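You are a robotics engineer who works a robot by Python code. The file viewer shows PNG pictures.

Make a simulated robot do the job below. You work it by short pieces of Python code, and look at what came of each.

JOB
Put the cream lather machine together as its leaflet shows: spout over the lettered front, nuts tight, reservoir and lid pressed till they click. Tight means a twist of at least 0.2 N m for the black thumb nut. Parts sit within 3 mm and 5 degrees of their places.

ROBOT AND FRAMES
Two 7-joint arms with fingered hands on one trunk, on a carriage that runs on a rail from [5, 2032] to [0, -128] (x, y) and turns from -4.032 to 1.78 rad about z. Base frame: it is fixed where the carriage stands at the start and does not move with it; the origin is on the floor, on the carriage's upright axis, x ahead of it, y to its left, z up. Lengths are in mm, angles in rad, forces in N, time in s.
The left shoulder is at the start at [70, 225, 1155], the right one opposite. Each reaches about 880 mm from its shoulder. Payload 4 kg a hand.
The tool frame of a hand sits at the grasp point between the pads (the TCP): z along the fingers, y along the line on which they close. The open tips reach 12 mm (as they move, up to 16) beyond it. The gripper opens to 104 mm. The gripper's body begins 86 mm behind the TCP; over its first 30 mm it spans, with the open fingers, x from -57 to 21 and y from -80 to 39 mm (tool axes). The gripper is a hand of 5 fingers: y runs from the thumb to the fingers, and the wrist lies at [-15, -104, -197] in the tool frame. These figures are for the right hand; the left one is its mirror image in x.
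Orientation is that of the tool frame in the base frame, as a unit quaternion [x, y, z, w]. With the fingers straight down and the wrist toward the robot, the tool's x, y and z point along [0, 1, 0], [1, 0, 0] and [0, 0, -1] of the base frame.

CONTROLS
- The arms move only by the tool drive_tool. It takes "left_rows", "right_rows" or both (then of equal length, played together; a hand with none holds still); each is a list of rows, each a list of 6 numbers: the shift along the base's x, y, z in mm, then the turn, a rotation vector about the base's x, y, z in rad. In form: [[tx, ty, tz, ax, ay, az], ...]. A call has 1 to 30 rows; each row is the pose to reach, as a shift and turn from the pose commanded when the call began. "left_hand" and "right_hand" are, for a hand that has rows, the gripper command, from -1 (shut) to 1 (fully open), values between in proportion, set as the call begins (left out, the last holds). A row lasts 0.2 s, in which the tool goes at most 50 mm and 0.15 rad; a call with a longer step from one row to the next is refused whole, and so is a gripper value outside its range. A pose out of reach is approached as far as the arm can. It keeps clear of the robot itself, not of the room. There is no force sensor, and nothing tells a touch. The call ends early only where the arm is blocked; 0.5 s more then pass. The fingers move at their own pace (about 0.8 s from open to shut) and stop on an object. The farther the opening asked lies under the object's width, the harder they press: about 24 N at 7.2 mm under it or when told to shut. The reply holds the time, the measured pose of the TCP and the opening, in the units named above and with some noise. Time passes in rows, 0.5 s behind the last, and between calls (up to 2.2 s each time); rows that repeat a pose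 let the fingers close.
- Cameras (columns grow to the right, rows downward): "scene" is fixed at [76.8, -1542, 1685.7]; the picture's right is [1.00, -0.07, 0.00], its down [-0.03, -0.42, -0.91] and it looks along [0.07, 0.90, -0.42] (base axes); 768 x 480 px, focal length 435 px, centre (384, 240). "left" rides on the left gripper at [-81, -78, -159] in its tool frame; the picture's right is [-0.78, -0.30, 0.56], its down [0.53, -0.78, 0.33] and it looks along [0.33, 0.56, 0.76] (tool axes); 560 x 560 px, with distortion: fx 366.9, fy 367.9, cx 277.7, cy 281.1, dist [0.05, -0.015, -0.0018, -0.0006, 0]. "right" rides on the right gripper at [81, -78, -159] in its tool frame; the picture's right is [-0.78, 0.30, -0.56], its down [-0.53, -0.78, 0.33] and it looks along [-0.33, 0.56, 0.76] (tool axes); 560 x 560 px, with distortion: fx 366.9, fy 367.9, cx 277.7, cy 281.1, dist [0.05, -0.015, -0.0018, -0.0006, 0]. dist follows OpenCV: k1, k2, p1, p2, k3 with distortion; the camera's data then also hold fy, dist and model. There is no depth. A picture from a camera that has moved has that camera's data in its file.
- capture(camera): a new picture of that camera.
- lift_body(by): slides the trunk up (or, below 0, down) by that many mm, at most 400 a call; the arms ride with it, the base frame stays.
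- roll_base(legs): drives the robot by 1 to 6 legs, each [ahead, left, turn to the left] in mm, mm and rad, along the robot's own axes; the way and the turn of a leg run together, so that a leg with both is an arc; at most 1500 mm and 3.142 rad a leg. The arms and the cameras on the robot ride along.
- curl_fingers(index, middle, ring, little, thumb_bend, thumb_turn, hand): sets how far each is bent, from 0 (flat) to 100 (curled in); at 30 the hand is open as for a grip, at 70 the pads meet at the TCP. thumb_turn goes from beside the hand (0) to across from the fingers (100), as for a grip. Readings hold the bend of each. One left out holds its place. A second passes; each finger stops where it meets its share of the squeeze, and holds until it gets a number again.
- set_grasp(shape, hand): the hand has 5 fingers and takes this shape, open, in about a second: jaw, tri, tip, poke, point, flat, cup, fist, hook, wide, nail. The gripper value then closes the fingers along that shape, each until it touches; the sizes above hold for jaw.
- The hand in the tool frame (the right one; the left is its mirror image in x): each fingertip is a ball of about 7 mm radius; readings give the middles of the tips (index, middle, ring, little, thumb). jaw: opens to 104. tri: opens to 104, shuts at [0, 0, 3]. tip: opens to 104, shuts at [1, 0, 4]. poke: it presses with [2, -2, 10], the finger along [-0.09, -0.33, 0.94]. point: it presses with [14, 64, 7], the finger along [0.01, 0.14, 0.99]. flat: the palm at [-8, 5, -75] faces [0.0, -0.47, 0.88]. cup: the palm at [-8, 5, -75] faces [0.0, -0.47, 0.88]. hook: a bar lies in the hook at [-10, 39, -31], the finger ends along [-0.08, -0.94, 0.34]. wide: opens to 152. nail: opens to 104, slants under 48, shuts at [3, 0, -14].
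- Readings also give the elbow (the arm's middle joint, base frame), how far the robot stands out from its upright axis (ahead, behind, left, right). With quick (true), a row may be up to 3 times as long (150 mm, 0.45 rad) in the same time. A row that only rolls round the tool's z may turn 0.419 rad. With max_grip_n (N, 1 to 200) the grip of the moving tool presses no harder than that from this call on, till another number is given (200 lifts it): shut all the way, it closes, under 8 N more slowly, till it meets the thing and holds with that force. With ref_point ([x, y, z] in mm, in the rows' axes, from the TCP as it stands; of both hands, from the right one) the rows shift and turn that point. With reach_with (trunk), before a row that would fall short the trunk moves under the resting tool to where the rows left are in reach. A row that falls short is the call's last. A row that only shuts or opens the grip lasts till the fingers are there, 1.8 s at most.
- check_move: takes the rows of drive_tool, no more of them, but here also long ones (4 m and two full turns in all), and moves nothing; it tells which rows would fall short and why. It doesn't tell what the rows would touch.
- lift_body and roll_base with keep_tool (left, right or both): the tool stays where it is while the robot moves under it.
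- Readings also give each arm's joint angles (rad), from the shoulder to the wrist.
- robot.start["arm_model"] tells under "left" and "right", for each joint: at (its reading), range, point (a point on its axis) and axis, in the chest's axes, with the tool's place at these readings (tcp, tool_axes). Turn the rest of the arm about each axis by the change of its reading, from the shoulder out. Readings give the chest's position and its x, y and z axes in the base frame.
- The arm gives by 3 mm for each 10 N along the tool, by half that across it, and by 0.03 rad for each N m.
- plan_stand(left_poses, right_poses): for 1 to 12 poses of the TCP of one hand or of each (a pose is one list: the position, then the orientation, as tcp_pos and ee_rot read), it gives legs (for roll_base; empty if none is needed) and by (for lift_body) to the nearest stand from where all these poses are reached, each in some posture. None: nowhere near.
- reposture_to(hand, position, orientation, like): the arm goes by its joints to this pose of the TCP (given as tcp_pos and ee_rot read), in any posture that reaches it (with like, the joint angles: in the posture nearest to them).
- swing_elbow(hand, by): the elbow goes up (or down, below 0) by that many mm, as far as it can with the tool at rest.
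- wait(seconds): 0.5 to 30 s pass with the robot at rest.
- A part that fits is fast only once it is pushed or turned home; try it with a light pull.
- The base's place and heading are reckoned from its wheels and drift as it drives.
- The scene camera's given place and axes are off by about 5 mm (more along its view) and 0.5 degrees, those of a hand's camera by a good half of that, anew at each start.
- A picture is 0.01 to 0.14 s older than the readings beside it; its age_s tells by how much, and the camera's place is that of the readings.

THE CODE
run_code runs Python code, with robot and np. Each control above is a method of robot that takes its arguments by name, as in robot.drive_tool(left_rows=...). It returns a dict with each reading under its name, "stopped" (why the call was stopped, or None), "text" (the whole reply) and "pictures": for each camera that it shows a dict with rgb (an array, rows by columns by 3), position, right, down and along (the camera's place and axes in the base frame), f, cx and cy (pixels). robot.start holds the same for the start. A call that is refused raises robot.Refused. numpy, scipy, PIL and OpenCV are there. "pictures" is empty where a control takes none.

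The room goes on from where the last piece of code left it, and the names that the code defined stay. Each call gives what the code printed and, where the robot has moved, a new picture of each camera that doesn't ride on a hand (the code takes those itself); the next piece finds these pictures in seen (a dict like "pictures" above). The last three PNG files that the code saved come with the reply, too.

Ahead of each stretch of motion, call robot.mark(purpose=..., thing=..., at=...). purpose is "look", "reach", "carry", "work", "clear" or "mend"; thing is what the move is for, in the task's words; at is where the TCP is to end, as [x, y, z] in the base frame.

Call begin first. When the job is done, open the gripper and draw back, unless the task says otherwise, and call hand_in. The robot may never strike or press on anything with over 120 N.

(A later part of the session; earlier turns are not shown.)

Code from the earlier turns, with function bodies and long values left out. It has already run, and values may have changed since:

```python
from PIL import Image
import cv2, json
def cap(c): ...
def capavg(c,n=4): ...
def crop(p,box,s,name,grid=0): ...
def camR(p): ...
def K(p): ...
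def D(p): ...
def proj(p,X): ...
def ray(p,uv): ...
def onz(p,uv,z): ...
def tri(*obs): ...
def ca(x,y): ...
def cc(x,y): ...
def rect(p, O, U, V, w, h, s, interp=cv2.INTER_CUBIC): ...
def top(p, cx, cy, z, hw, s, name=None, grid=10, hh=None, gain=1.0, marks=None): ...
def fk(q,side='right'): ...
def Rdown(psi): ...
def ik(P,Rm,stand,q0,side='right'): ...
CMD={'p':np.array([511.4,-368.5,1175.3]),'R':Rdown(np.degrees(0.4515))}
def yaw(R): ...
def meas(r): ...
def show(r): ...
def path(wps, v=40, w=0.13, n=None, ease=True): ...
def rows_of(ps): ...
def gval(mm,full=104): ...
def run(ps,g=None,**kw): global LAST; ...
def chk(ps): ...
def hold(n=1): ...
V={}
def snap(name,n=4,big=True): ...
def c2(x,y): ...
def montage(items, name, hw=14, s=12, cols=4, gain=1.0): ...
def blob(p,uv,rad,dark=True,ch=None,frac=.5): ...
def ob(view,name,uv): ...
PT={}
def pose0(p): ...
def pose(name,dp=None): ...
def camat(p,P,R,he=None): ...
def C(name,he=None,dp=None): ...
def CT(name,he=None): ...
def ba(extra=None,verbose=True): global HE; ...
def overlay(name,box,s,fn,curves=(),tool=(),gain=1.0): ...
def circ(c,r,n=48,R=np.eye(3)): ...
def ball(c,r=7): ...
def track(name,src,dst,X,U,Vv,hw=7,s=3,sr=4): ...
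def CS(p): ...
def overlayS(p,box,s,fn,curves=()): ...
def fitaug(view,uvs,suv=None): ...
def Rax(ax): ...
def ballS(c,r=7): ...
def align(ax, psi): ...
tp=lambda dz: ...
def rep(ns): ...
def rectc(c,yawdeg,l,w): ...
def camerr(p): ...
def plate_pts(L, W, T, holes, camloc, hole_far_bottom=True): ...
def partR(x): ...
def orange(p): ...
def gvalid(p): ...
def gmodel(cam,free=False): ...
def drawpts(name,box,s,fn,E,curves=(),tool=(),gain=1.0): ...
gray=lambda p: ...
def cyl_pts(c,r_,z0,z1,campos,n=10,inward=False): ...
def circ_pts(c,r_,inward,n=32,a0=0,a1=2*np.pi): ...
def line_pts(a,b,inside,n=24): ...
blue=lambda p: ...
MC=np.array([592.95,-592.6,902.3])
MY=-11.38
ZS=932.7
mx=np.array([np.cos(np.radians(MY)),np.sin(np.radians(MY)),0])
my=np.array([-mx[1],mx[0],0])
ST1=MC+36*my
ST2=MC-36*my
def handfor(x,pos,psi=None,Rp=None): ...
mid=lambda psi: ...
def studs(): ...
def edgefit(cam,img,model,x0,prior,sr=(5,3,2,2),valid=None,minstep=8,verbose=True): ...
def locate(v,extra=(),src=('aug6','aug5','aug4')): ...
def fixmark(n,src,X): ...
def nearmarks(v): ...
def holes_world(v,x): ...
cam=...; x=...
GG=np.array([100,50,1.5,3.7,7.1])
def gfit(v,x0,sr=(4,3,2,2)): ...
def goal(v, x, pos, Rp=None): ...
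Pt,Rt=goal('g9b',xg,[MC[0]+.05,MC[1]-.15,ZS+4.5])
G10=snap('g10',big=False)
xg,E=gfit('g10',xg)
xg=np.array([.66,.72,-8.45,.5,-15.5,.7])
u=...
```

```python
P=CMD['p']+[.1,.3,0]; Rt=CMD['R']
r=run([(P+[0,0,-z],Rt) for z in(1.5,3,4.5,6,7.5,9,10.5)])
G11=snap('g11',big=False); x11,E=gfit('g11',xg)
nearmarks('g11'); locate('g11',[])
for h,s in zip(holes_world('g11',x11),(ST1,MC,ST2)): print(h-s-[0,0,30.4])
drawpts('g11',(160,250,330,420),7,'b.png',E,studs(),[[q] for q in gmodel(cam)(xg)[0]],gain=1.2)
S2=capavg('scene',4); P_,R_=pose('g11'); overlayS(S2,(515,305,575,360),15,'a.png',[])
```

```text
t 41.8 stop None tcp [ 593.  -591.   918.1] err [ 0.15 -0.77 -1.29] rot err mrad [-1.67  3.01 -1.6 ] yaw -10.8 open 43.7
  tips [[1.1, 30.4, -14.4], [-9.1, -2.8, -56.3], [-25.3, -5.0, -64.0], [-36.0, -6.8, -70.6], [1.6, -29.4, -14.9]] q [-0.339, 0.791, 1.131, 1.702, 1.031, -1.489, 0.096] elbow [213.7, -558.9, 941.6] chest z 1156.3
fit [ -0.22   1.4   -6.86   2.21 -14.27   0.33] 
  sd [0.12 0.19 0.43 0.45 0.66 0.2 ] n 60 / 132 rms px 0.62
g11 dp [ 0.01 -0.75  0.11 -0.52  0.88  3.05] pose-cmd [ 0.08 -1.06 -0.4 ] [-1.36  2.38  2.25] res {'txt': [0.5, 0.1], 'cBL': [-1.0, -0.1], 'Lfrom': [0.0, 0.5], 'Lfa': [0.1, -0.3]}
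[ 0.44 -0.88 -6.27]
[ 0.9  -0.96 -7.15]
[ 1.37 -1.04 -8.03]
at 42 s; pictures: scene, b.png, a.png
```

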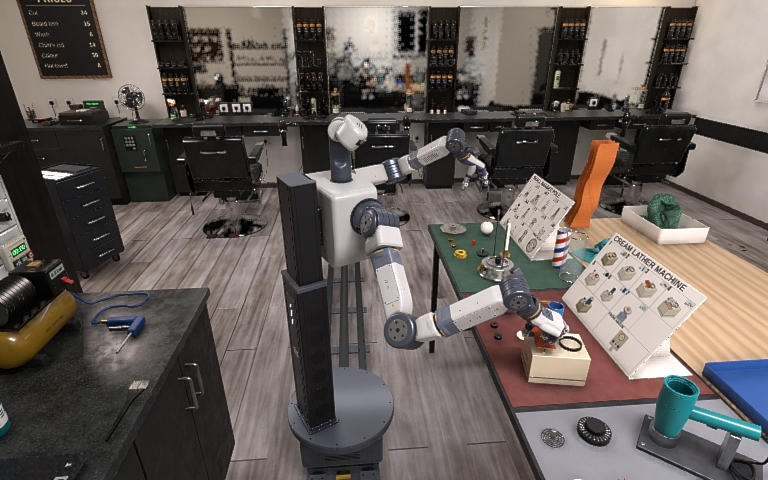

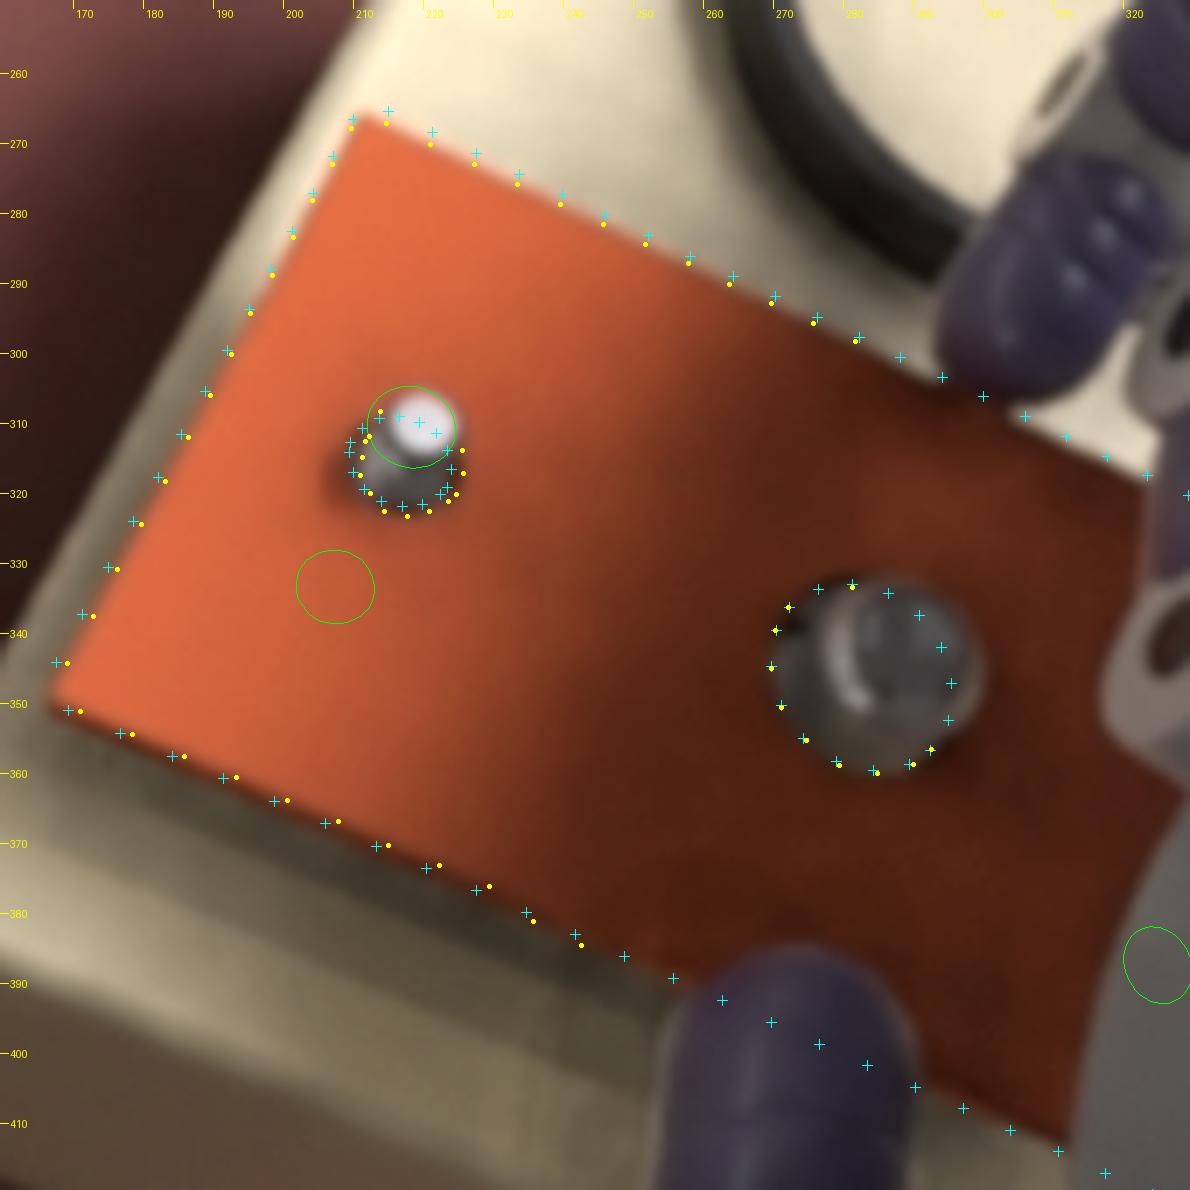

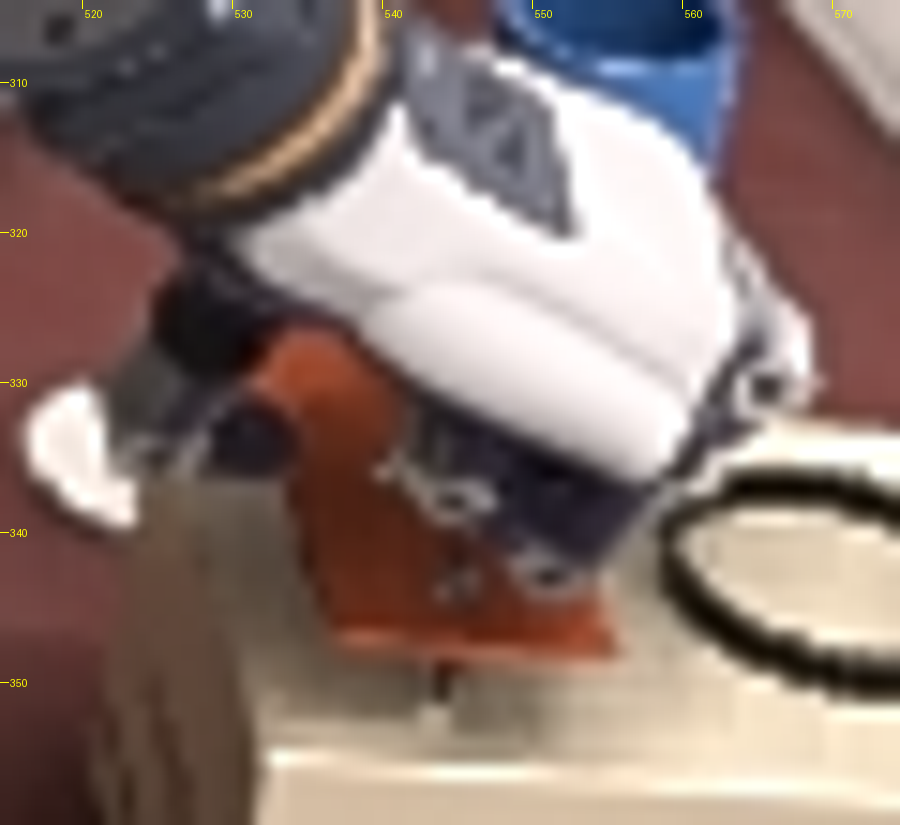

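```python
P=CMD['p']+[-.3,0,0]
r=run([(P+[0,0,-z],Rt) for z in(3,7,11,14.5,16)])
G12=snap('g12',n=2,big=False); overlay('g12',(150,230,350,450),4,'a.png',studs(),[[q] for q in gmodel(cam)(xg)[0]],gain=1.2)
robot.mark(purpose='clear',thing='gasket',at=(CMD['p']+[0,0,60]).tolist())
r=run(hold(2),g=gval(53),max_grip_n=200)
G13=snap('g13',n=2,big=False); overlay('g13',(150,230,350,450),5,'b.png',studs()+[rectc(MC+[0,0,1.5],MY+90,100,50)],[],gain=1.2)
```

```text
t 43.1 stop None tcp [ 592.9 -591.2  906.8] err [ 0.35 -0.97  3.41] rot err mrad [-9.3  -1.08  2.  ] yaw -10.6 open 43.6
  tips [[1.1, 30.4, -14.4], [-9.1, -2.8, -56.3], [-25.3, -4.7, -64.9], [-36.0, -6.8, -70.6], [1.6, -29.4, -14.9]] q [-0.356, 0.778, 1.119, 1.695, 1.031, -1.452, 0.084] elbow [206.4, -555.6, 936.7] chest z 1155.1
t 44.1 stop None tcp [ 593.1 -591.3  906.8] err [ 0.55 -1.07  3.41] rot err mrad [-9.4  -4.09  2.89] yaw -10.5 open 53.2
  tips [[0.3, 34.1, -10.1], [-9.1, -2.8, -56.3], [-25.3, -4.7, -64.9], [-36.0, -6.8, -70.6], [0.4, -34.1, -11.9]] q [-0.354, 0.778, 1.119, 1.695, 1.033, -1.452, 0.082] elbow [208.3, -553.3, 935.6] chest z 1155.0
at 44 s; pictures: scene, a.png, b.png
```

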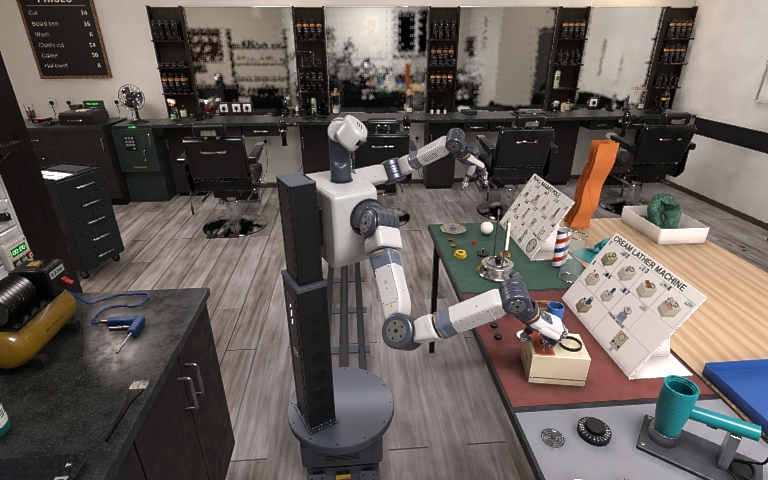

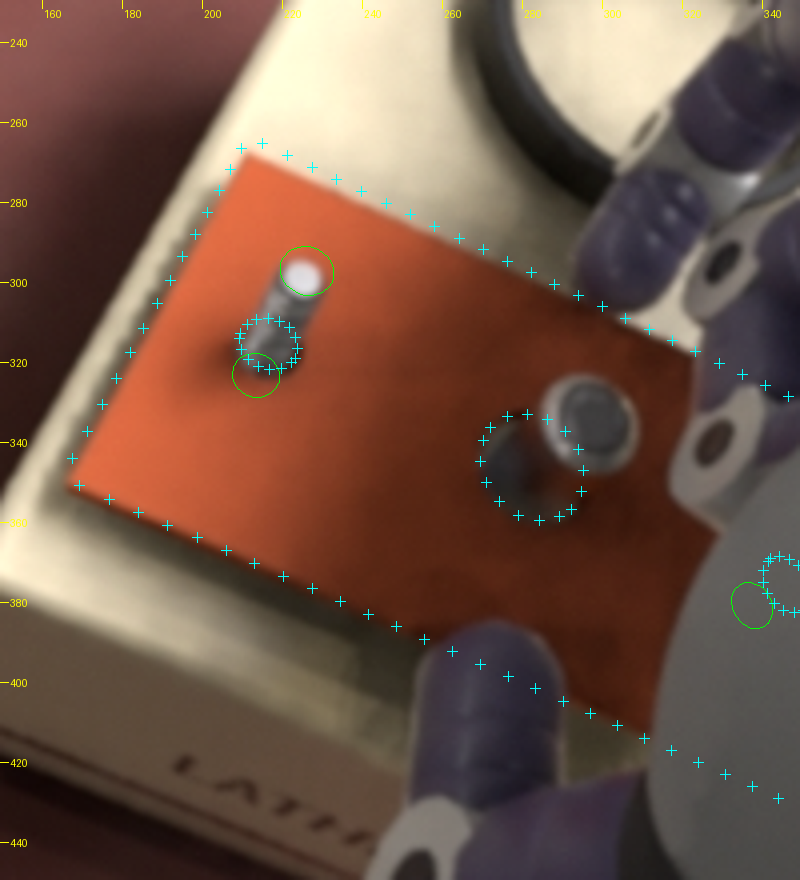

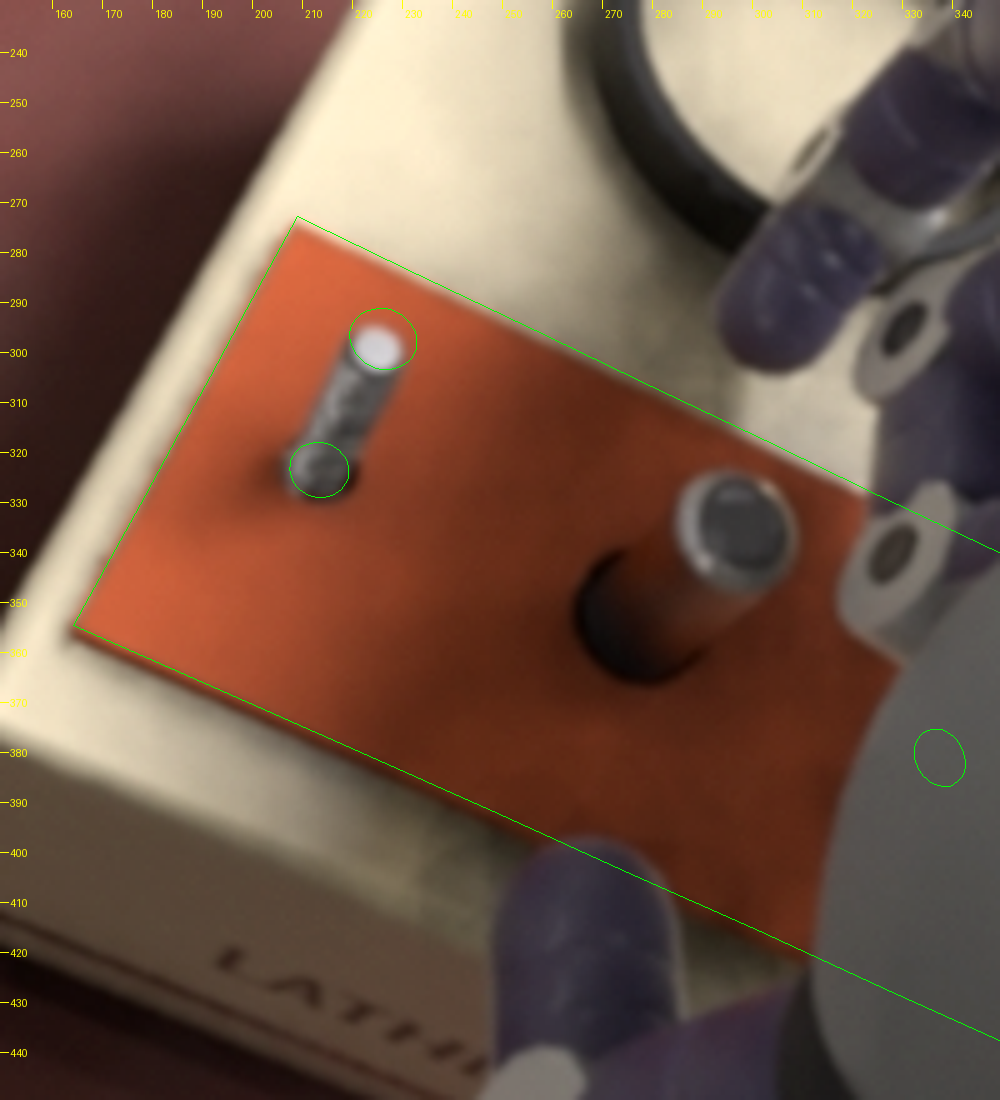

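```python
crop(V['g0'],(0,10,150,140),8,'a.png',10)
ims=[top(C(v),590,-263,830.6,60,5,None,10,hh=70,gain=1.4) for v in ['R1','R0']]
M=Image.new('RGB',(1200,700)); M.paste(ims[0],(0,0)); M.paste(ims[1],(600,0)); M.save('b.png')
crop(V['aug2'],(0,190,200,470),4,'c.png',20)
```

```text
at 44 s; pictures: a.png, b.png, c.png
```

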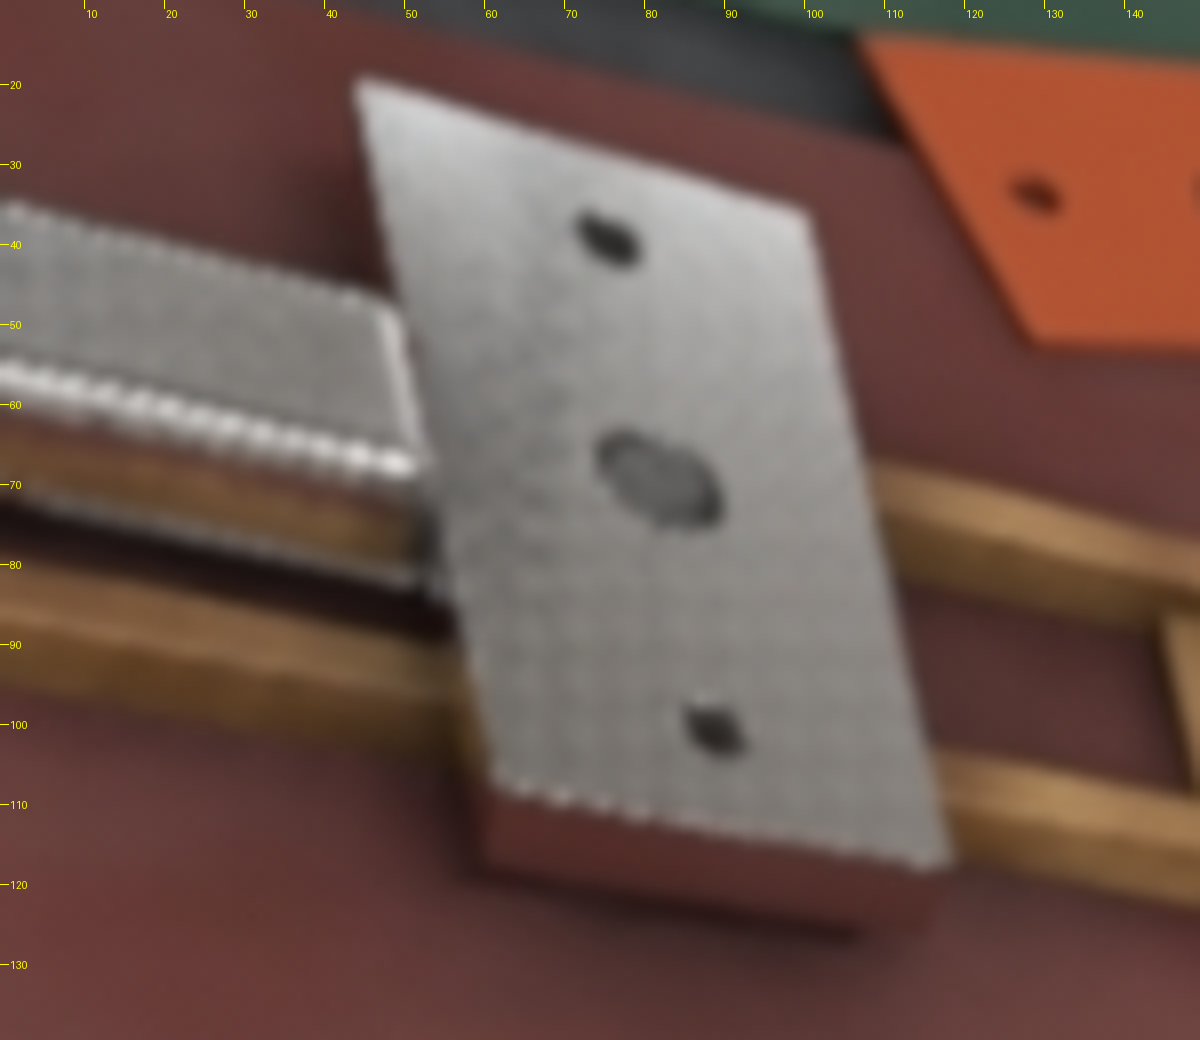

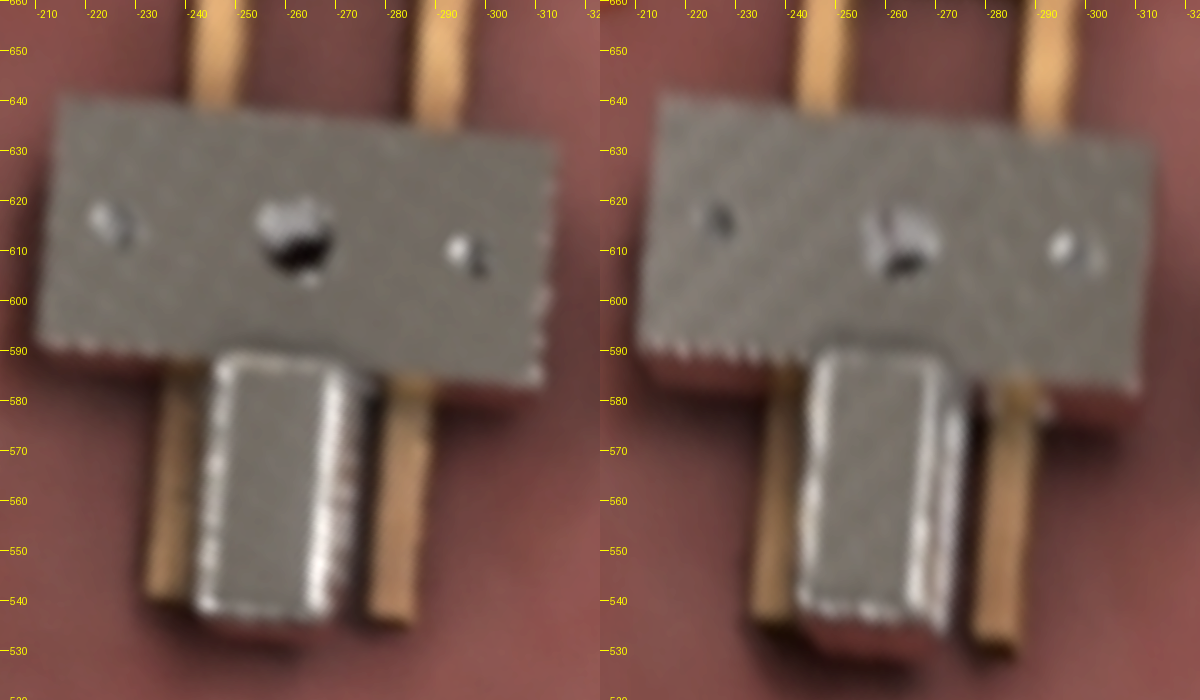

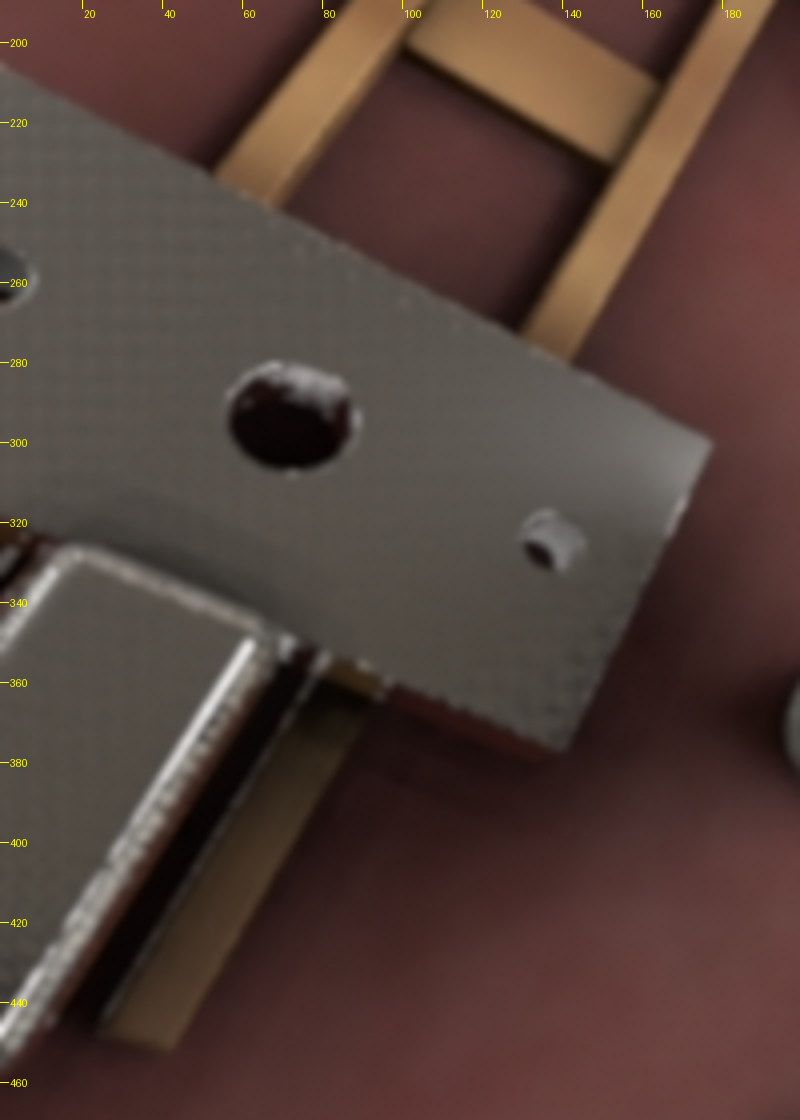

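```python
P=CMD['p'].copy()
r=run(path([(P+[0,0,32],Rt),([596,-578,990],Rdown(-8))],v=22))
H0=snap('h0')
robot.mark(purpose='reach',thing='spout cover',at=[585,-260,830])
r=robot.set_grasp(shape='wide',hand='right'); LAST=r; show(r)
H0b=snap('h0b',big=False)
overlay('h0b',(100,250,330,470),5,'b.png',studs()+[rectc(MC+[0,0,1.5],MY+90,100,50),circ(MC+[0,0,26],6)],[],gain=1.1)
```

```text
t 45.7 stop None tcp [ 595.8 -578.7  989.7] err [-0.2 -0.7 -0.3] rot err mrad [ 0.    0.   -1.98] yaw -8.1 open 53.5
  tips [[0.3, 34.1, -10.1], [-9.0, -3.8, -46.8], [-24.8, -6.9, -55.4], [-35.3, -9.0, -62.1], [0.4, -34.1, -11.9]] q [-0.403, 0.986, 1.114, 1.834, 0.944, -1.62, 0.194] elbow [235.7, -589.6, 990.5] chest z 1155.1
t 46.6 stop None tcp [ 595.8 -578.8  989.6] err [-0.2 -0.8 -0.4] rot err mrad [ 1.51  1.31 -0.47] yaw -8.0 open 151.4
  tips [[5.6, 81.0, -14.4], [-10.5, 77.3, -10.2], [-29.9, 77.6, -13.6], [-45.6, 69.6, -28.1], [0.2, -82.9, -13.7]] q [-0.403, 0.984, 1.115, 1.833, 0.946, -1.62, 0.192] elbow [235.7, -589.6, 990.5] chest z 1155.1
at 47 s; pictures: scene, a.png, b.png
```

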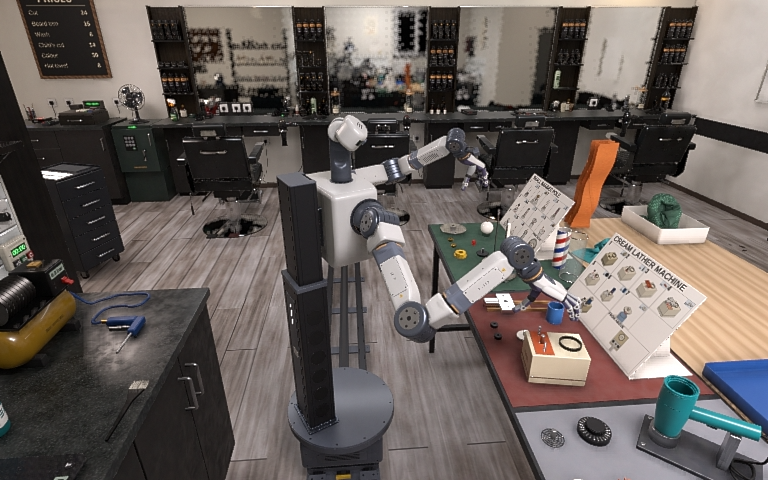

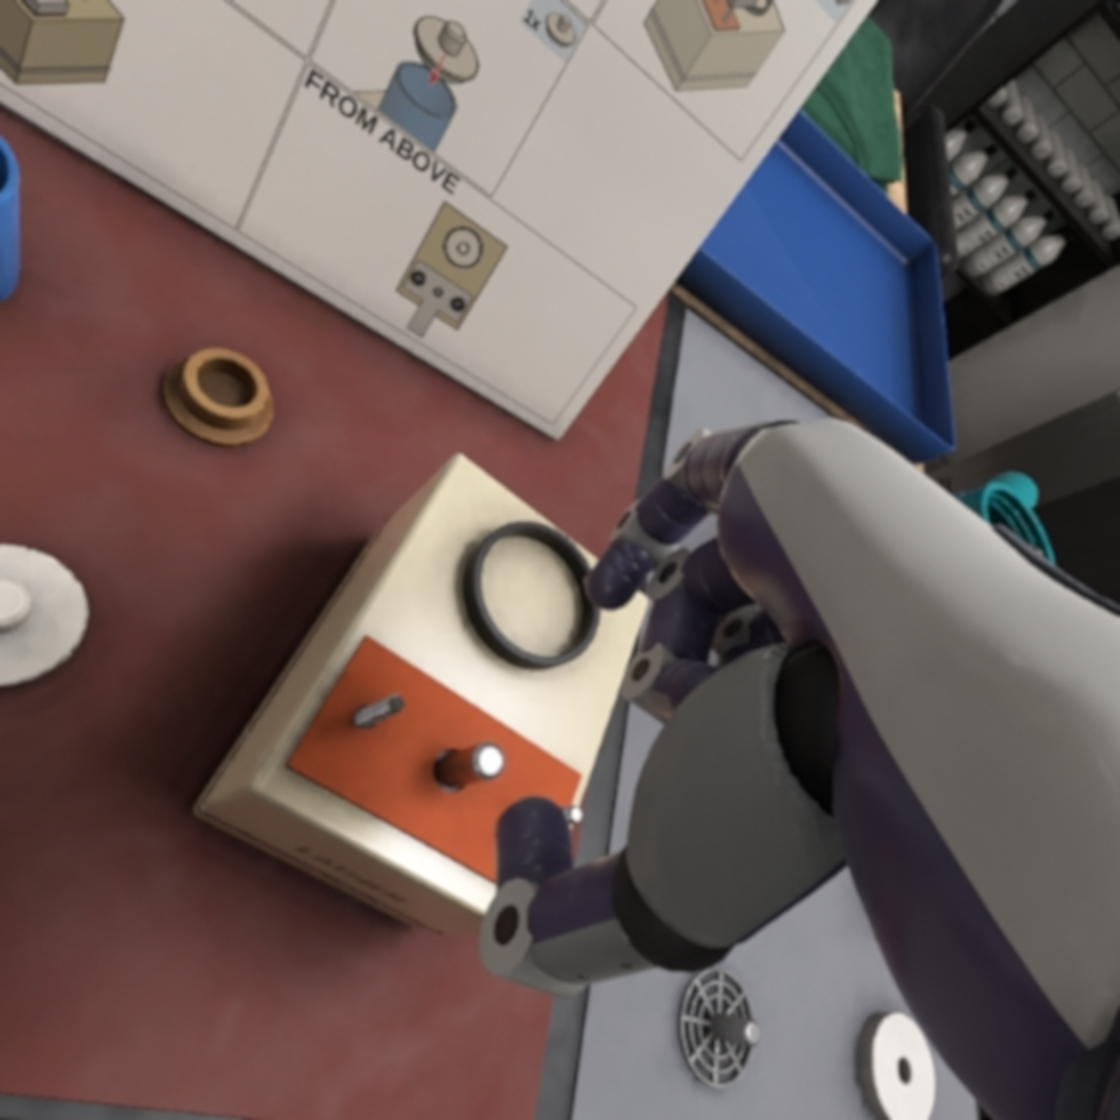

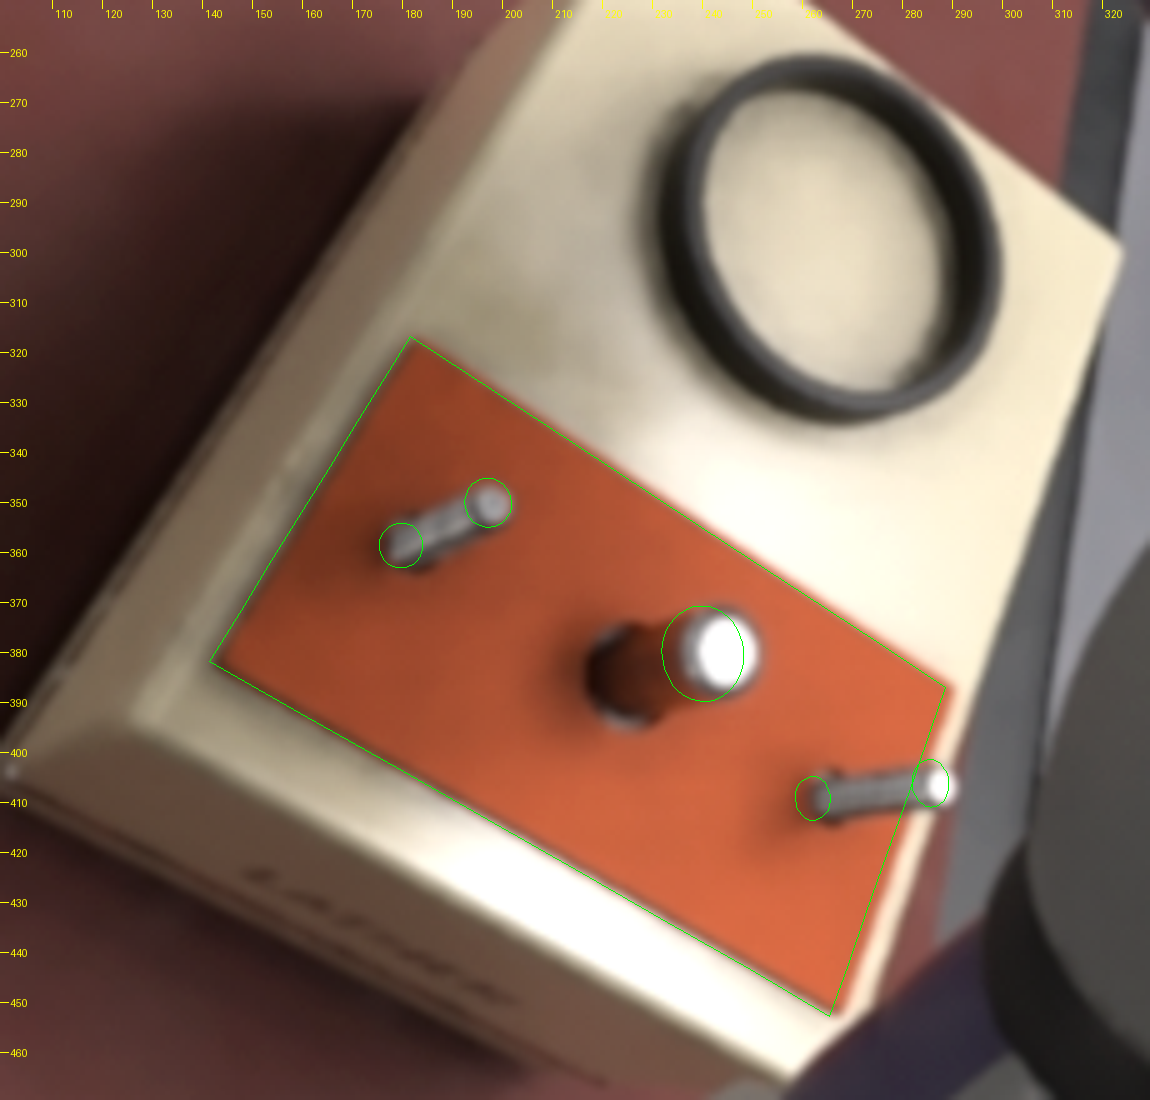

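```python
v='h0b'; p=H0b
ob(v,'s1',blob(p,(198,350),5,dark=False,frac=.4)); ob(v,'s2',blob(p,(287.3,406.5),4,dark=False,frac=.5)); ob(v,'boxBL',c2(459.5,453.5))
PT['s1']=ST1+[0,0,30.4]; PT['s2']=ST2+[0,0,30.4]
nearmarks(v); locate(v)
sh=blob(p,(244.5,380),8,dark=False,frac=.4); print(sh, onz(C(v),sh,929.5)-MC)
nearmarks('g13'); locate('g13',[(PT['s1'],(224.8,299.5),.4)]); nearmarks('g12'); locate('g12',[(PT['s1'],(225,299),.4)])
print(tri((C(v),sh),(C('g13'),(297.3,334.7))),onz(C('g13'),(297.3,334.7),929.5)-MC)
# black ring
def ring_model(cam):
    def m(x):
        cx_,cy_,ri,ro,hh=x; a=np.linspace(0,2*np.pi,48,endpoint=False); d=np.c_[np.cos(a),np.sin(a),0*a]; c=np.array([cx_,cy_,MC[2]]); tn=np.c_[-d[:,1],d[:,0],0*a]
        toc=(cam['position']-c)[:2]; toc/=np.linalg.norm(toc); f=d[:,:2]@toc; k=np.abs(f)>.15
        Xo=c+ro*d+np.where(f<0,hh,0)[:,None]*[0,0,1]; Xi=c+ri*d+np.where(f>0,hh,0)[:,None]*[0,0,1]
        X=np.r_[Xo,Xi]; return X,X+.2*np.r_[tn,tn],X+.5*np.r_[d,-d]
    return m
c0=MC+81*mx
for k in ['h0b','aug4','g0b']:
    cam=C(k); hm=np.zeros((560,560),np.uint8)
    if k=='aug4': cv2.fillPoly(hm,[np.array([[245,325],[262,295],[330,250],[330,400],[245,400]])],1)
    if k=='g0b': cv2.fillPoly(hm,[np.array([[305,330],[305,360],[280,400],[270,430],[400,430],[400,330]])],1)
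    x,E=edgefit(cam,gray(V[k]),ring_model(cam),[c0[0],c0[1],26,30,8],lambda y:np.r_[(y[4]-8)/5],sr=(5,3,2,2),minstep=15,valid=lambda E,n:hm[E[:,1].astype(int),E[:,0].astype(int)]==0)
    print(k,(x[:2]-MC[:2])@np.c_[mx[:2],my[:2]])
    if k=='h0b': drawpts(k,(215,245,315,345),9,'b.png',E,[circ([x[0],x[1],MC[2]+z],r_) for z in(0,x[4]) for r_ in x[2:4]],[],gain=1.8)
```

```text
h0b dp [-0.05  0.74 -0.25 -0.1  -2.3  -2.69] pose-cmd [-0.13  0.42 -0.41] [ 0.65 -1.65 -2.93] res {'s1': [0.0, 0.1], 's2': [-1.1, -0.2], 'boxBL': [0.3, -0.2], 'cBL': [-0.2, -0.1], 'Lfrom': [0.1, 0.4], 'Lfa': [0.3, 0.3], 'Llid': [-0.1, -0.9]}
[244.91 379.91] [ 0.83 -1.85 27.2 ]
g13 dp [ 0.33 -0.05  2.09  0.41 -1.83  0.87] pose-cmd [ 0.56 -0.48  3.46] [-4.29 -3.88  2.31] res {'cBL': [-0.2, -0.5], 'Lfrom': [0.1, 0.1], 'x0': [0.2, 0.3]}
g12 dp [ 0.26 -0.14  1.75  0.12 -1.46  0.04] pose-cmd [ 0.41 -0.52  3.11] [-4.53 -2.    1.04] res {'cBL': [-0.1, -0.5], 'Lfrom': [0.1, 0.1], 'x0': [0.1, 0.3]}
(array([ 593.21, -593.48,  931.39]), array([0.05, 0.05])) [ 1.14 -1.5  27.2 ]
fit [ 670.59 -608.45   26.76   30.88    7.63] 
  sd [0.13 0.12 0.1  0.13 0.37] n 82 / 96 rms px 0.24
h0b [79.24 -0.22]
fit [ 670.66 -608.13   26.63   30.83    7.47] 
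  sd [0.16 0.13 0.11 0.15 0.49] n 71 / 96 rms px 0.35
aug4 [79.25  0.11]
fit [ 671.61 -607.32   26.78   30.75    7.68] 
  sd [0.26 0.12 0.18 0.21 0.68] n 48 / 96 rms px 0.22
g0b [80.02  1.09]
at 47 s; pictures: b.png
```

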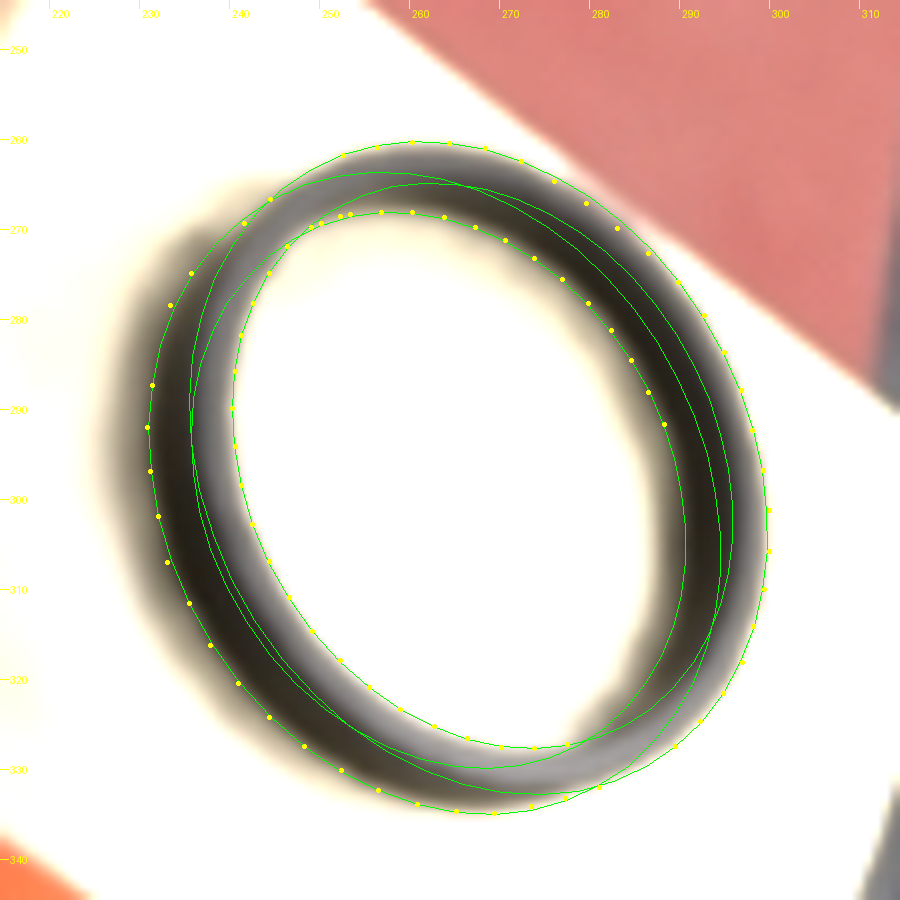

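```python
RC=MC+79.5*mx
cy_=-5.6; cx=np.array([np.cos(np.radians(cy_)),np.sin(np.radians(cy_)),0]); CV=np.array([611.5,-262.2,830.6])
P=CV-26.5*cx; Rc=Rdown(cy_)
r=run(path([([590,-380,950],Rc),([P[0],P[1]-8,895],Rc),([P[0],P[1],872],Rc)],v=42),g=gval(118,152))
H1=snap('h1')
overlay('h1',(130,200,370,520),4,'b.png',[rectc(CV,cy_,50,100)],[ball(x) for x in H1['tips']],gain=1.5)
```

```text
t 49.1 stop None tcp [ 585.7 -259.6  871. ] err [ 0.57  0.01 -1.  ] rot err mrad [ 4.03 -4.45 -4.16] yaw -5.8 open 116.5
  tips [[5.9, 66.2, -1.0], [-10.9, 65.3, -0.2], [-28.2, 66.4, -3.0], [-42.8, 63.9, -24.4], [-0.6, -66.2, -1.6]] q [0.194, 1.07, -0.26, 2.213, 0.536, -1.59, 1.168] elbow [335.4, -541.4, 995.7] chest z 1156.1
at 49 s; pictures: scene, a.png, b.png
```

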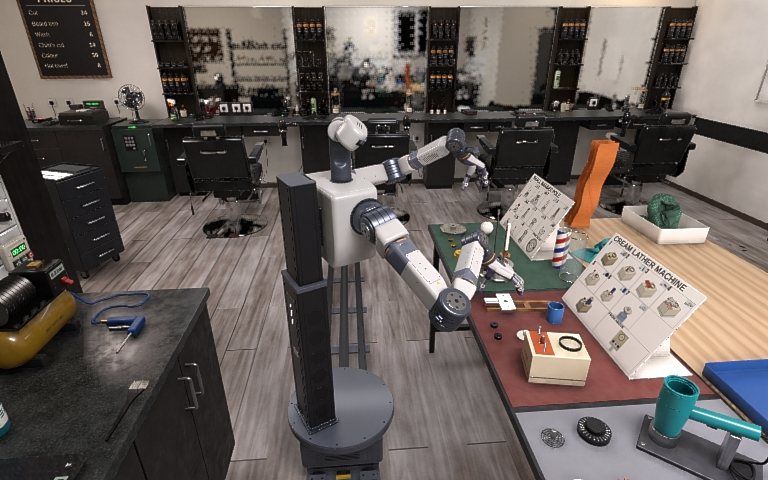

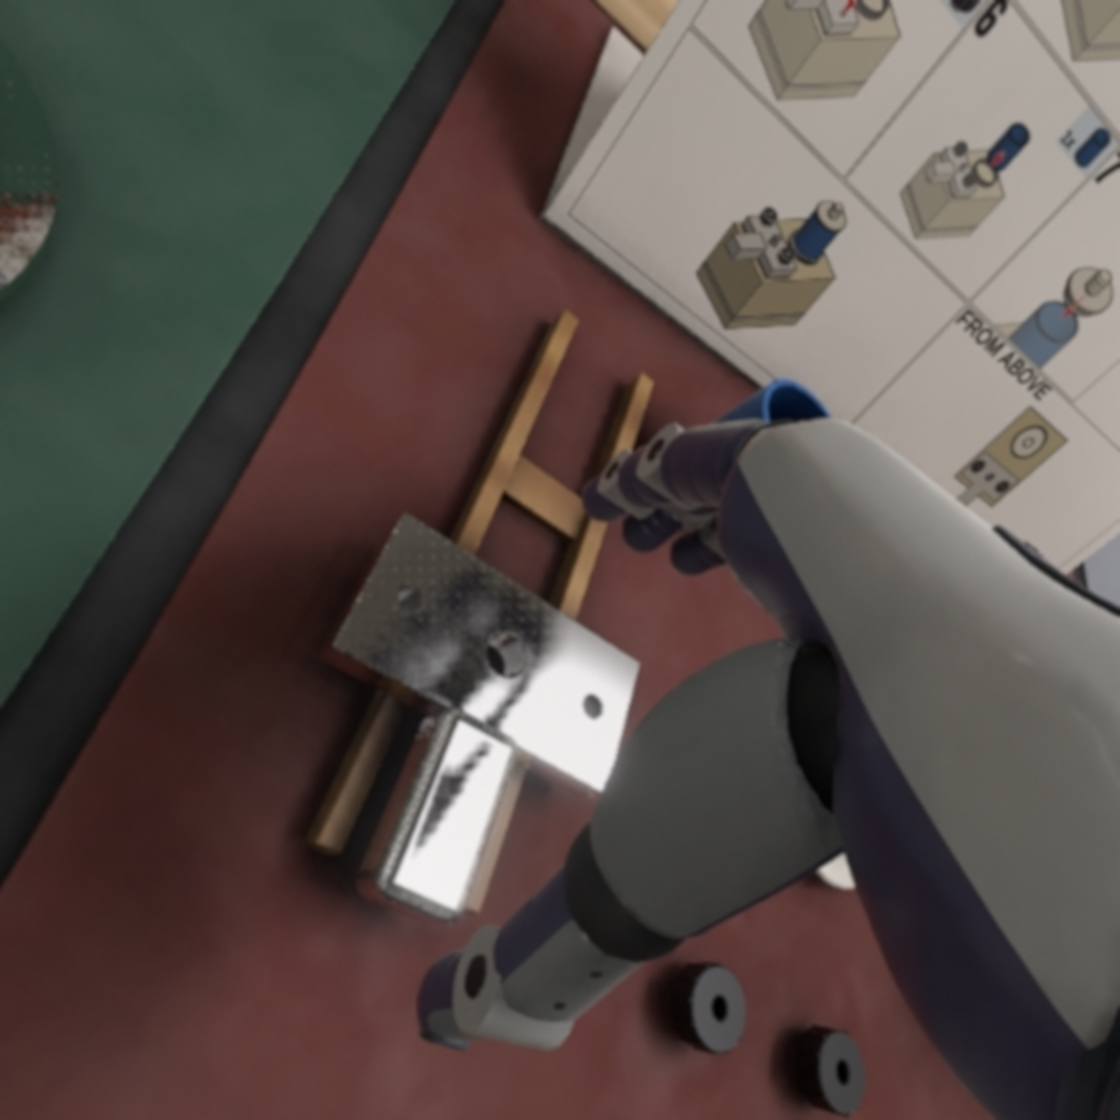

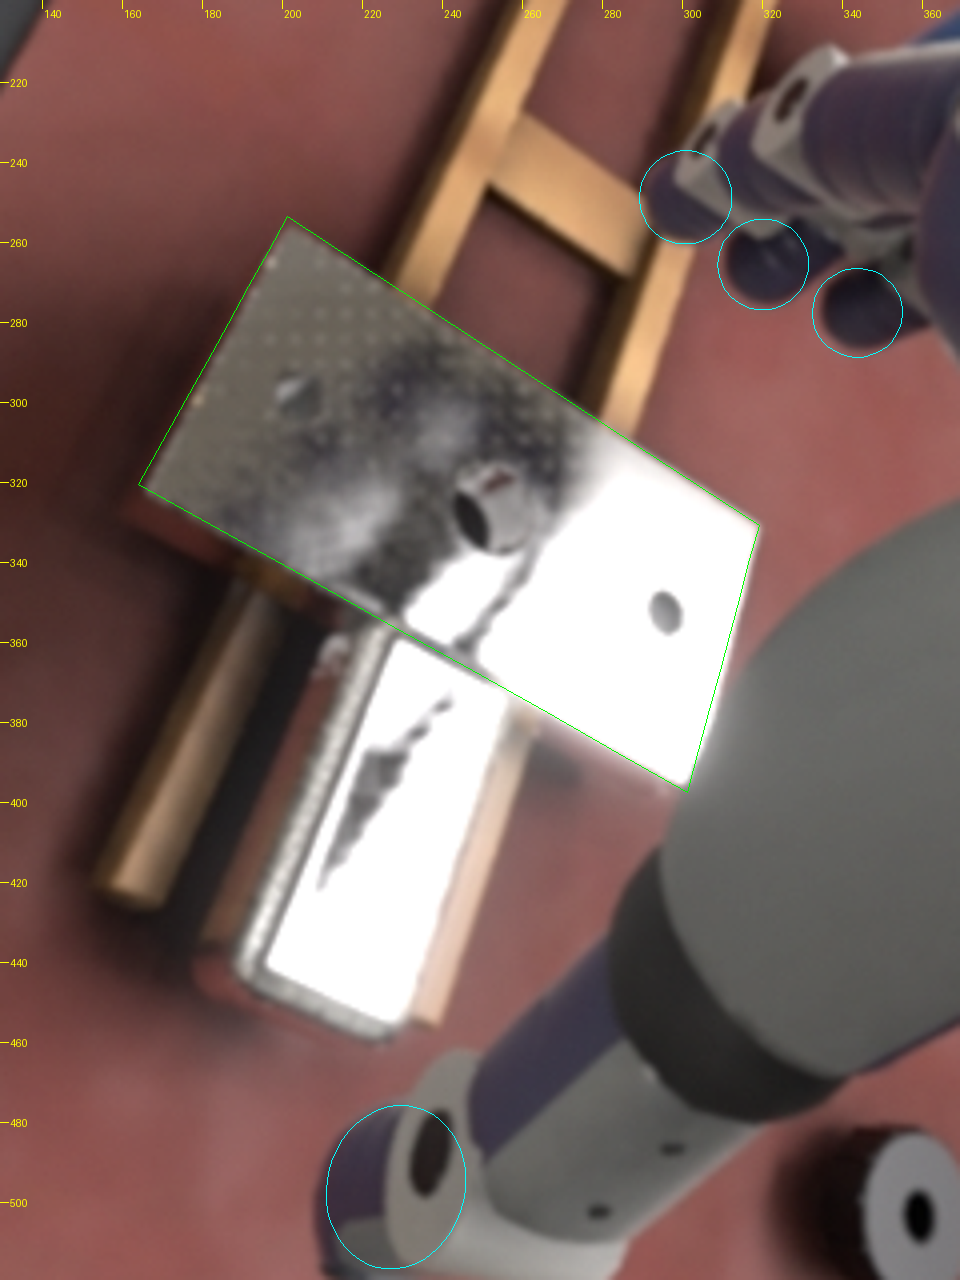

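```python
v='h1'; p=H1
ob(v,'nut1',blob(p,proj(C(v),PT['nut1'])[0],10)); ob(v,'nut2',blob(p,proj(C(v),PT['nut2'])[0],9)); ob(v,'leafBL',c2(541,213))
locate(v,src=('aug2',))
def cover_pts(L,W,holes,skip=True):
    X=[];Tn=[];I=[]
    for ax_,sg in((0,1),(0,-1),(1,1),(1,-1)):
        half=[L/2,W/2][ax_]; oth=[W/2,L/2][ax_]
        for u in np.linspace(-1,1,[14,28][ax_])*(oth-2):
            if ax_==1 and sg==1 and abs(u)<24: continue   # the spout's side
            q=np.zeros(3); q[ax_]=sg*half; q[1-ax_]=u; t=np.zeros(3); t[1-ax_]=.3; i=np.zeros(3); i[ax_]=-sg
            X.append(q);Tn.append(q+t);I.append(q+i)
    for hx,r_ in holes:
        for a in np.linspace(0,2*np.pi,14,endpoint=False):
            d=np.array([np.cos(a),np.sin(a),0]); q=np.array([hx,0,0])+r_*d
            X.append(q);Tn.append(q+.2*np.array([-d[1],d[0],0]));I.append(q+d)
    return np.array(X),np.array(Tn),np.array(I)
CG=np.array([100,50,3.8,7.3])
def cmodel(free=False):
    def m(x):
        G=x[6:] if free else CG; R=partR(x); return [a@R.T+x[:3] for a in cover_pts(G[0],G[1],[(36,G[2]),(0,G[3]),(-36,G[2])])]
    return m
P_,R_=pose(v); c0=R_.T@(CV-P_)
xc,E=edgefit(CT(v),p['rgb'],cmodel(True),np.r_[c0,0,0,0,CG],lambda y:np.r_[(y[3:5])/.3,(y[6:]-CG)/[.1,.1,.5,.5]],sr=(3,2,2),minstep=12)
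CV=P_+R_@xc[:3]; Rw=R_@partR(xc); cy_=np.degrees(np.arctan2(Rw[1,0],Rw[0,0]))-90; print(CV,cy_)
cx=np.array([np.cos(np.radians(cy_)),np.sin(np.radians(cy_)),0]); cyv=np.array([-cx[1],cx[0],0])
for z in(830,832,834): print(z,[((onz(C(v),u,z)-CV)@np.c_[cx,cyv]).round(1).tolist() for u in[(195.5,441),(227,455.3),(228.5,358.5),(256,373.5)]])
def box3(c,a,b,x0,x1,y0,y1,z): return np.array([np.array(c)+a*u+b*w+[0,0,z] for u,w in[(x0,y0),(x1,y0),(x1,y1),(x0,y1),(x0,y0)]])
drawpts(v,(150,240,330,480),5,'b.png',E,[box3(CV,cx,cyv,-25,25,-50,50,0),box3(CV,cx,cyv,-25,25,-50,50,-12),box3(CV,cx,cyv,-78,-25,-14,14,-1),box3(CV,cx,cyv,-78,-25,-14,14,-13)],[],gain=1.8)
```

```text
h1 dp [ 0.    0.38 -0.2   1.12 -1.79 -0.98] pose-cmd [ 0.23  0.39 -0.6 ] [ 3.14 -4.02 -3.06] res {'nut1': [-0.1, 0.0], 'nut2': [-0.1, 0.0], 'leafBL': [1.1, 0.9], 'Lfrom': [-0.1, 0.1], 'Lfa': [-0.0, -0.1], 'Llid': [0.0, 0.0], 'Lfin': [0.1, -0.3]}
fit [ -0.7   26.01  40.96   0.2    0.09  -0.81 100.05  49.86   3.78   7.41] 
  sd [0.14 0.21 0.41 0.3  0.23 0.13 0.11 0.16 0.07 0.13] n 107 / 112 rms px 0.48
[ 611.33 -262.41  830.54] -4.960624055272788
830 [[-72.9, 7.3], [-73.1, -12.5], [-25.7, 7.2], [-25.7, -13.1]]
832 [[-73.2, 8.1], [-73.4, -11.5], [-26.5, 8.0], [-26.5, -12.1]]
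834 [[-73.5, 8.8], [-73.7, -10.6], [-27.2, 8.7], [-27.3, -11.1]]
at 49 s; pictures: b.png
```

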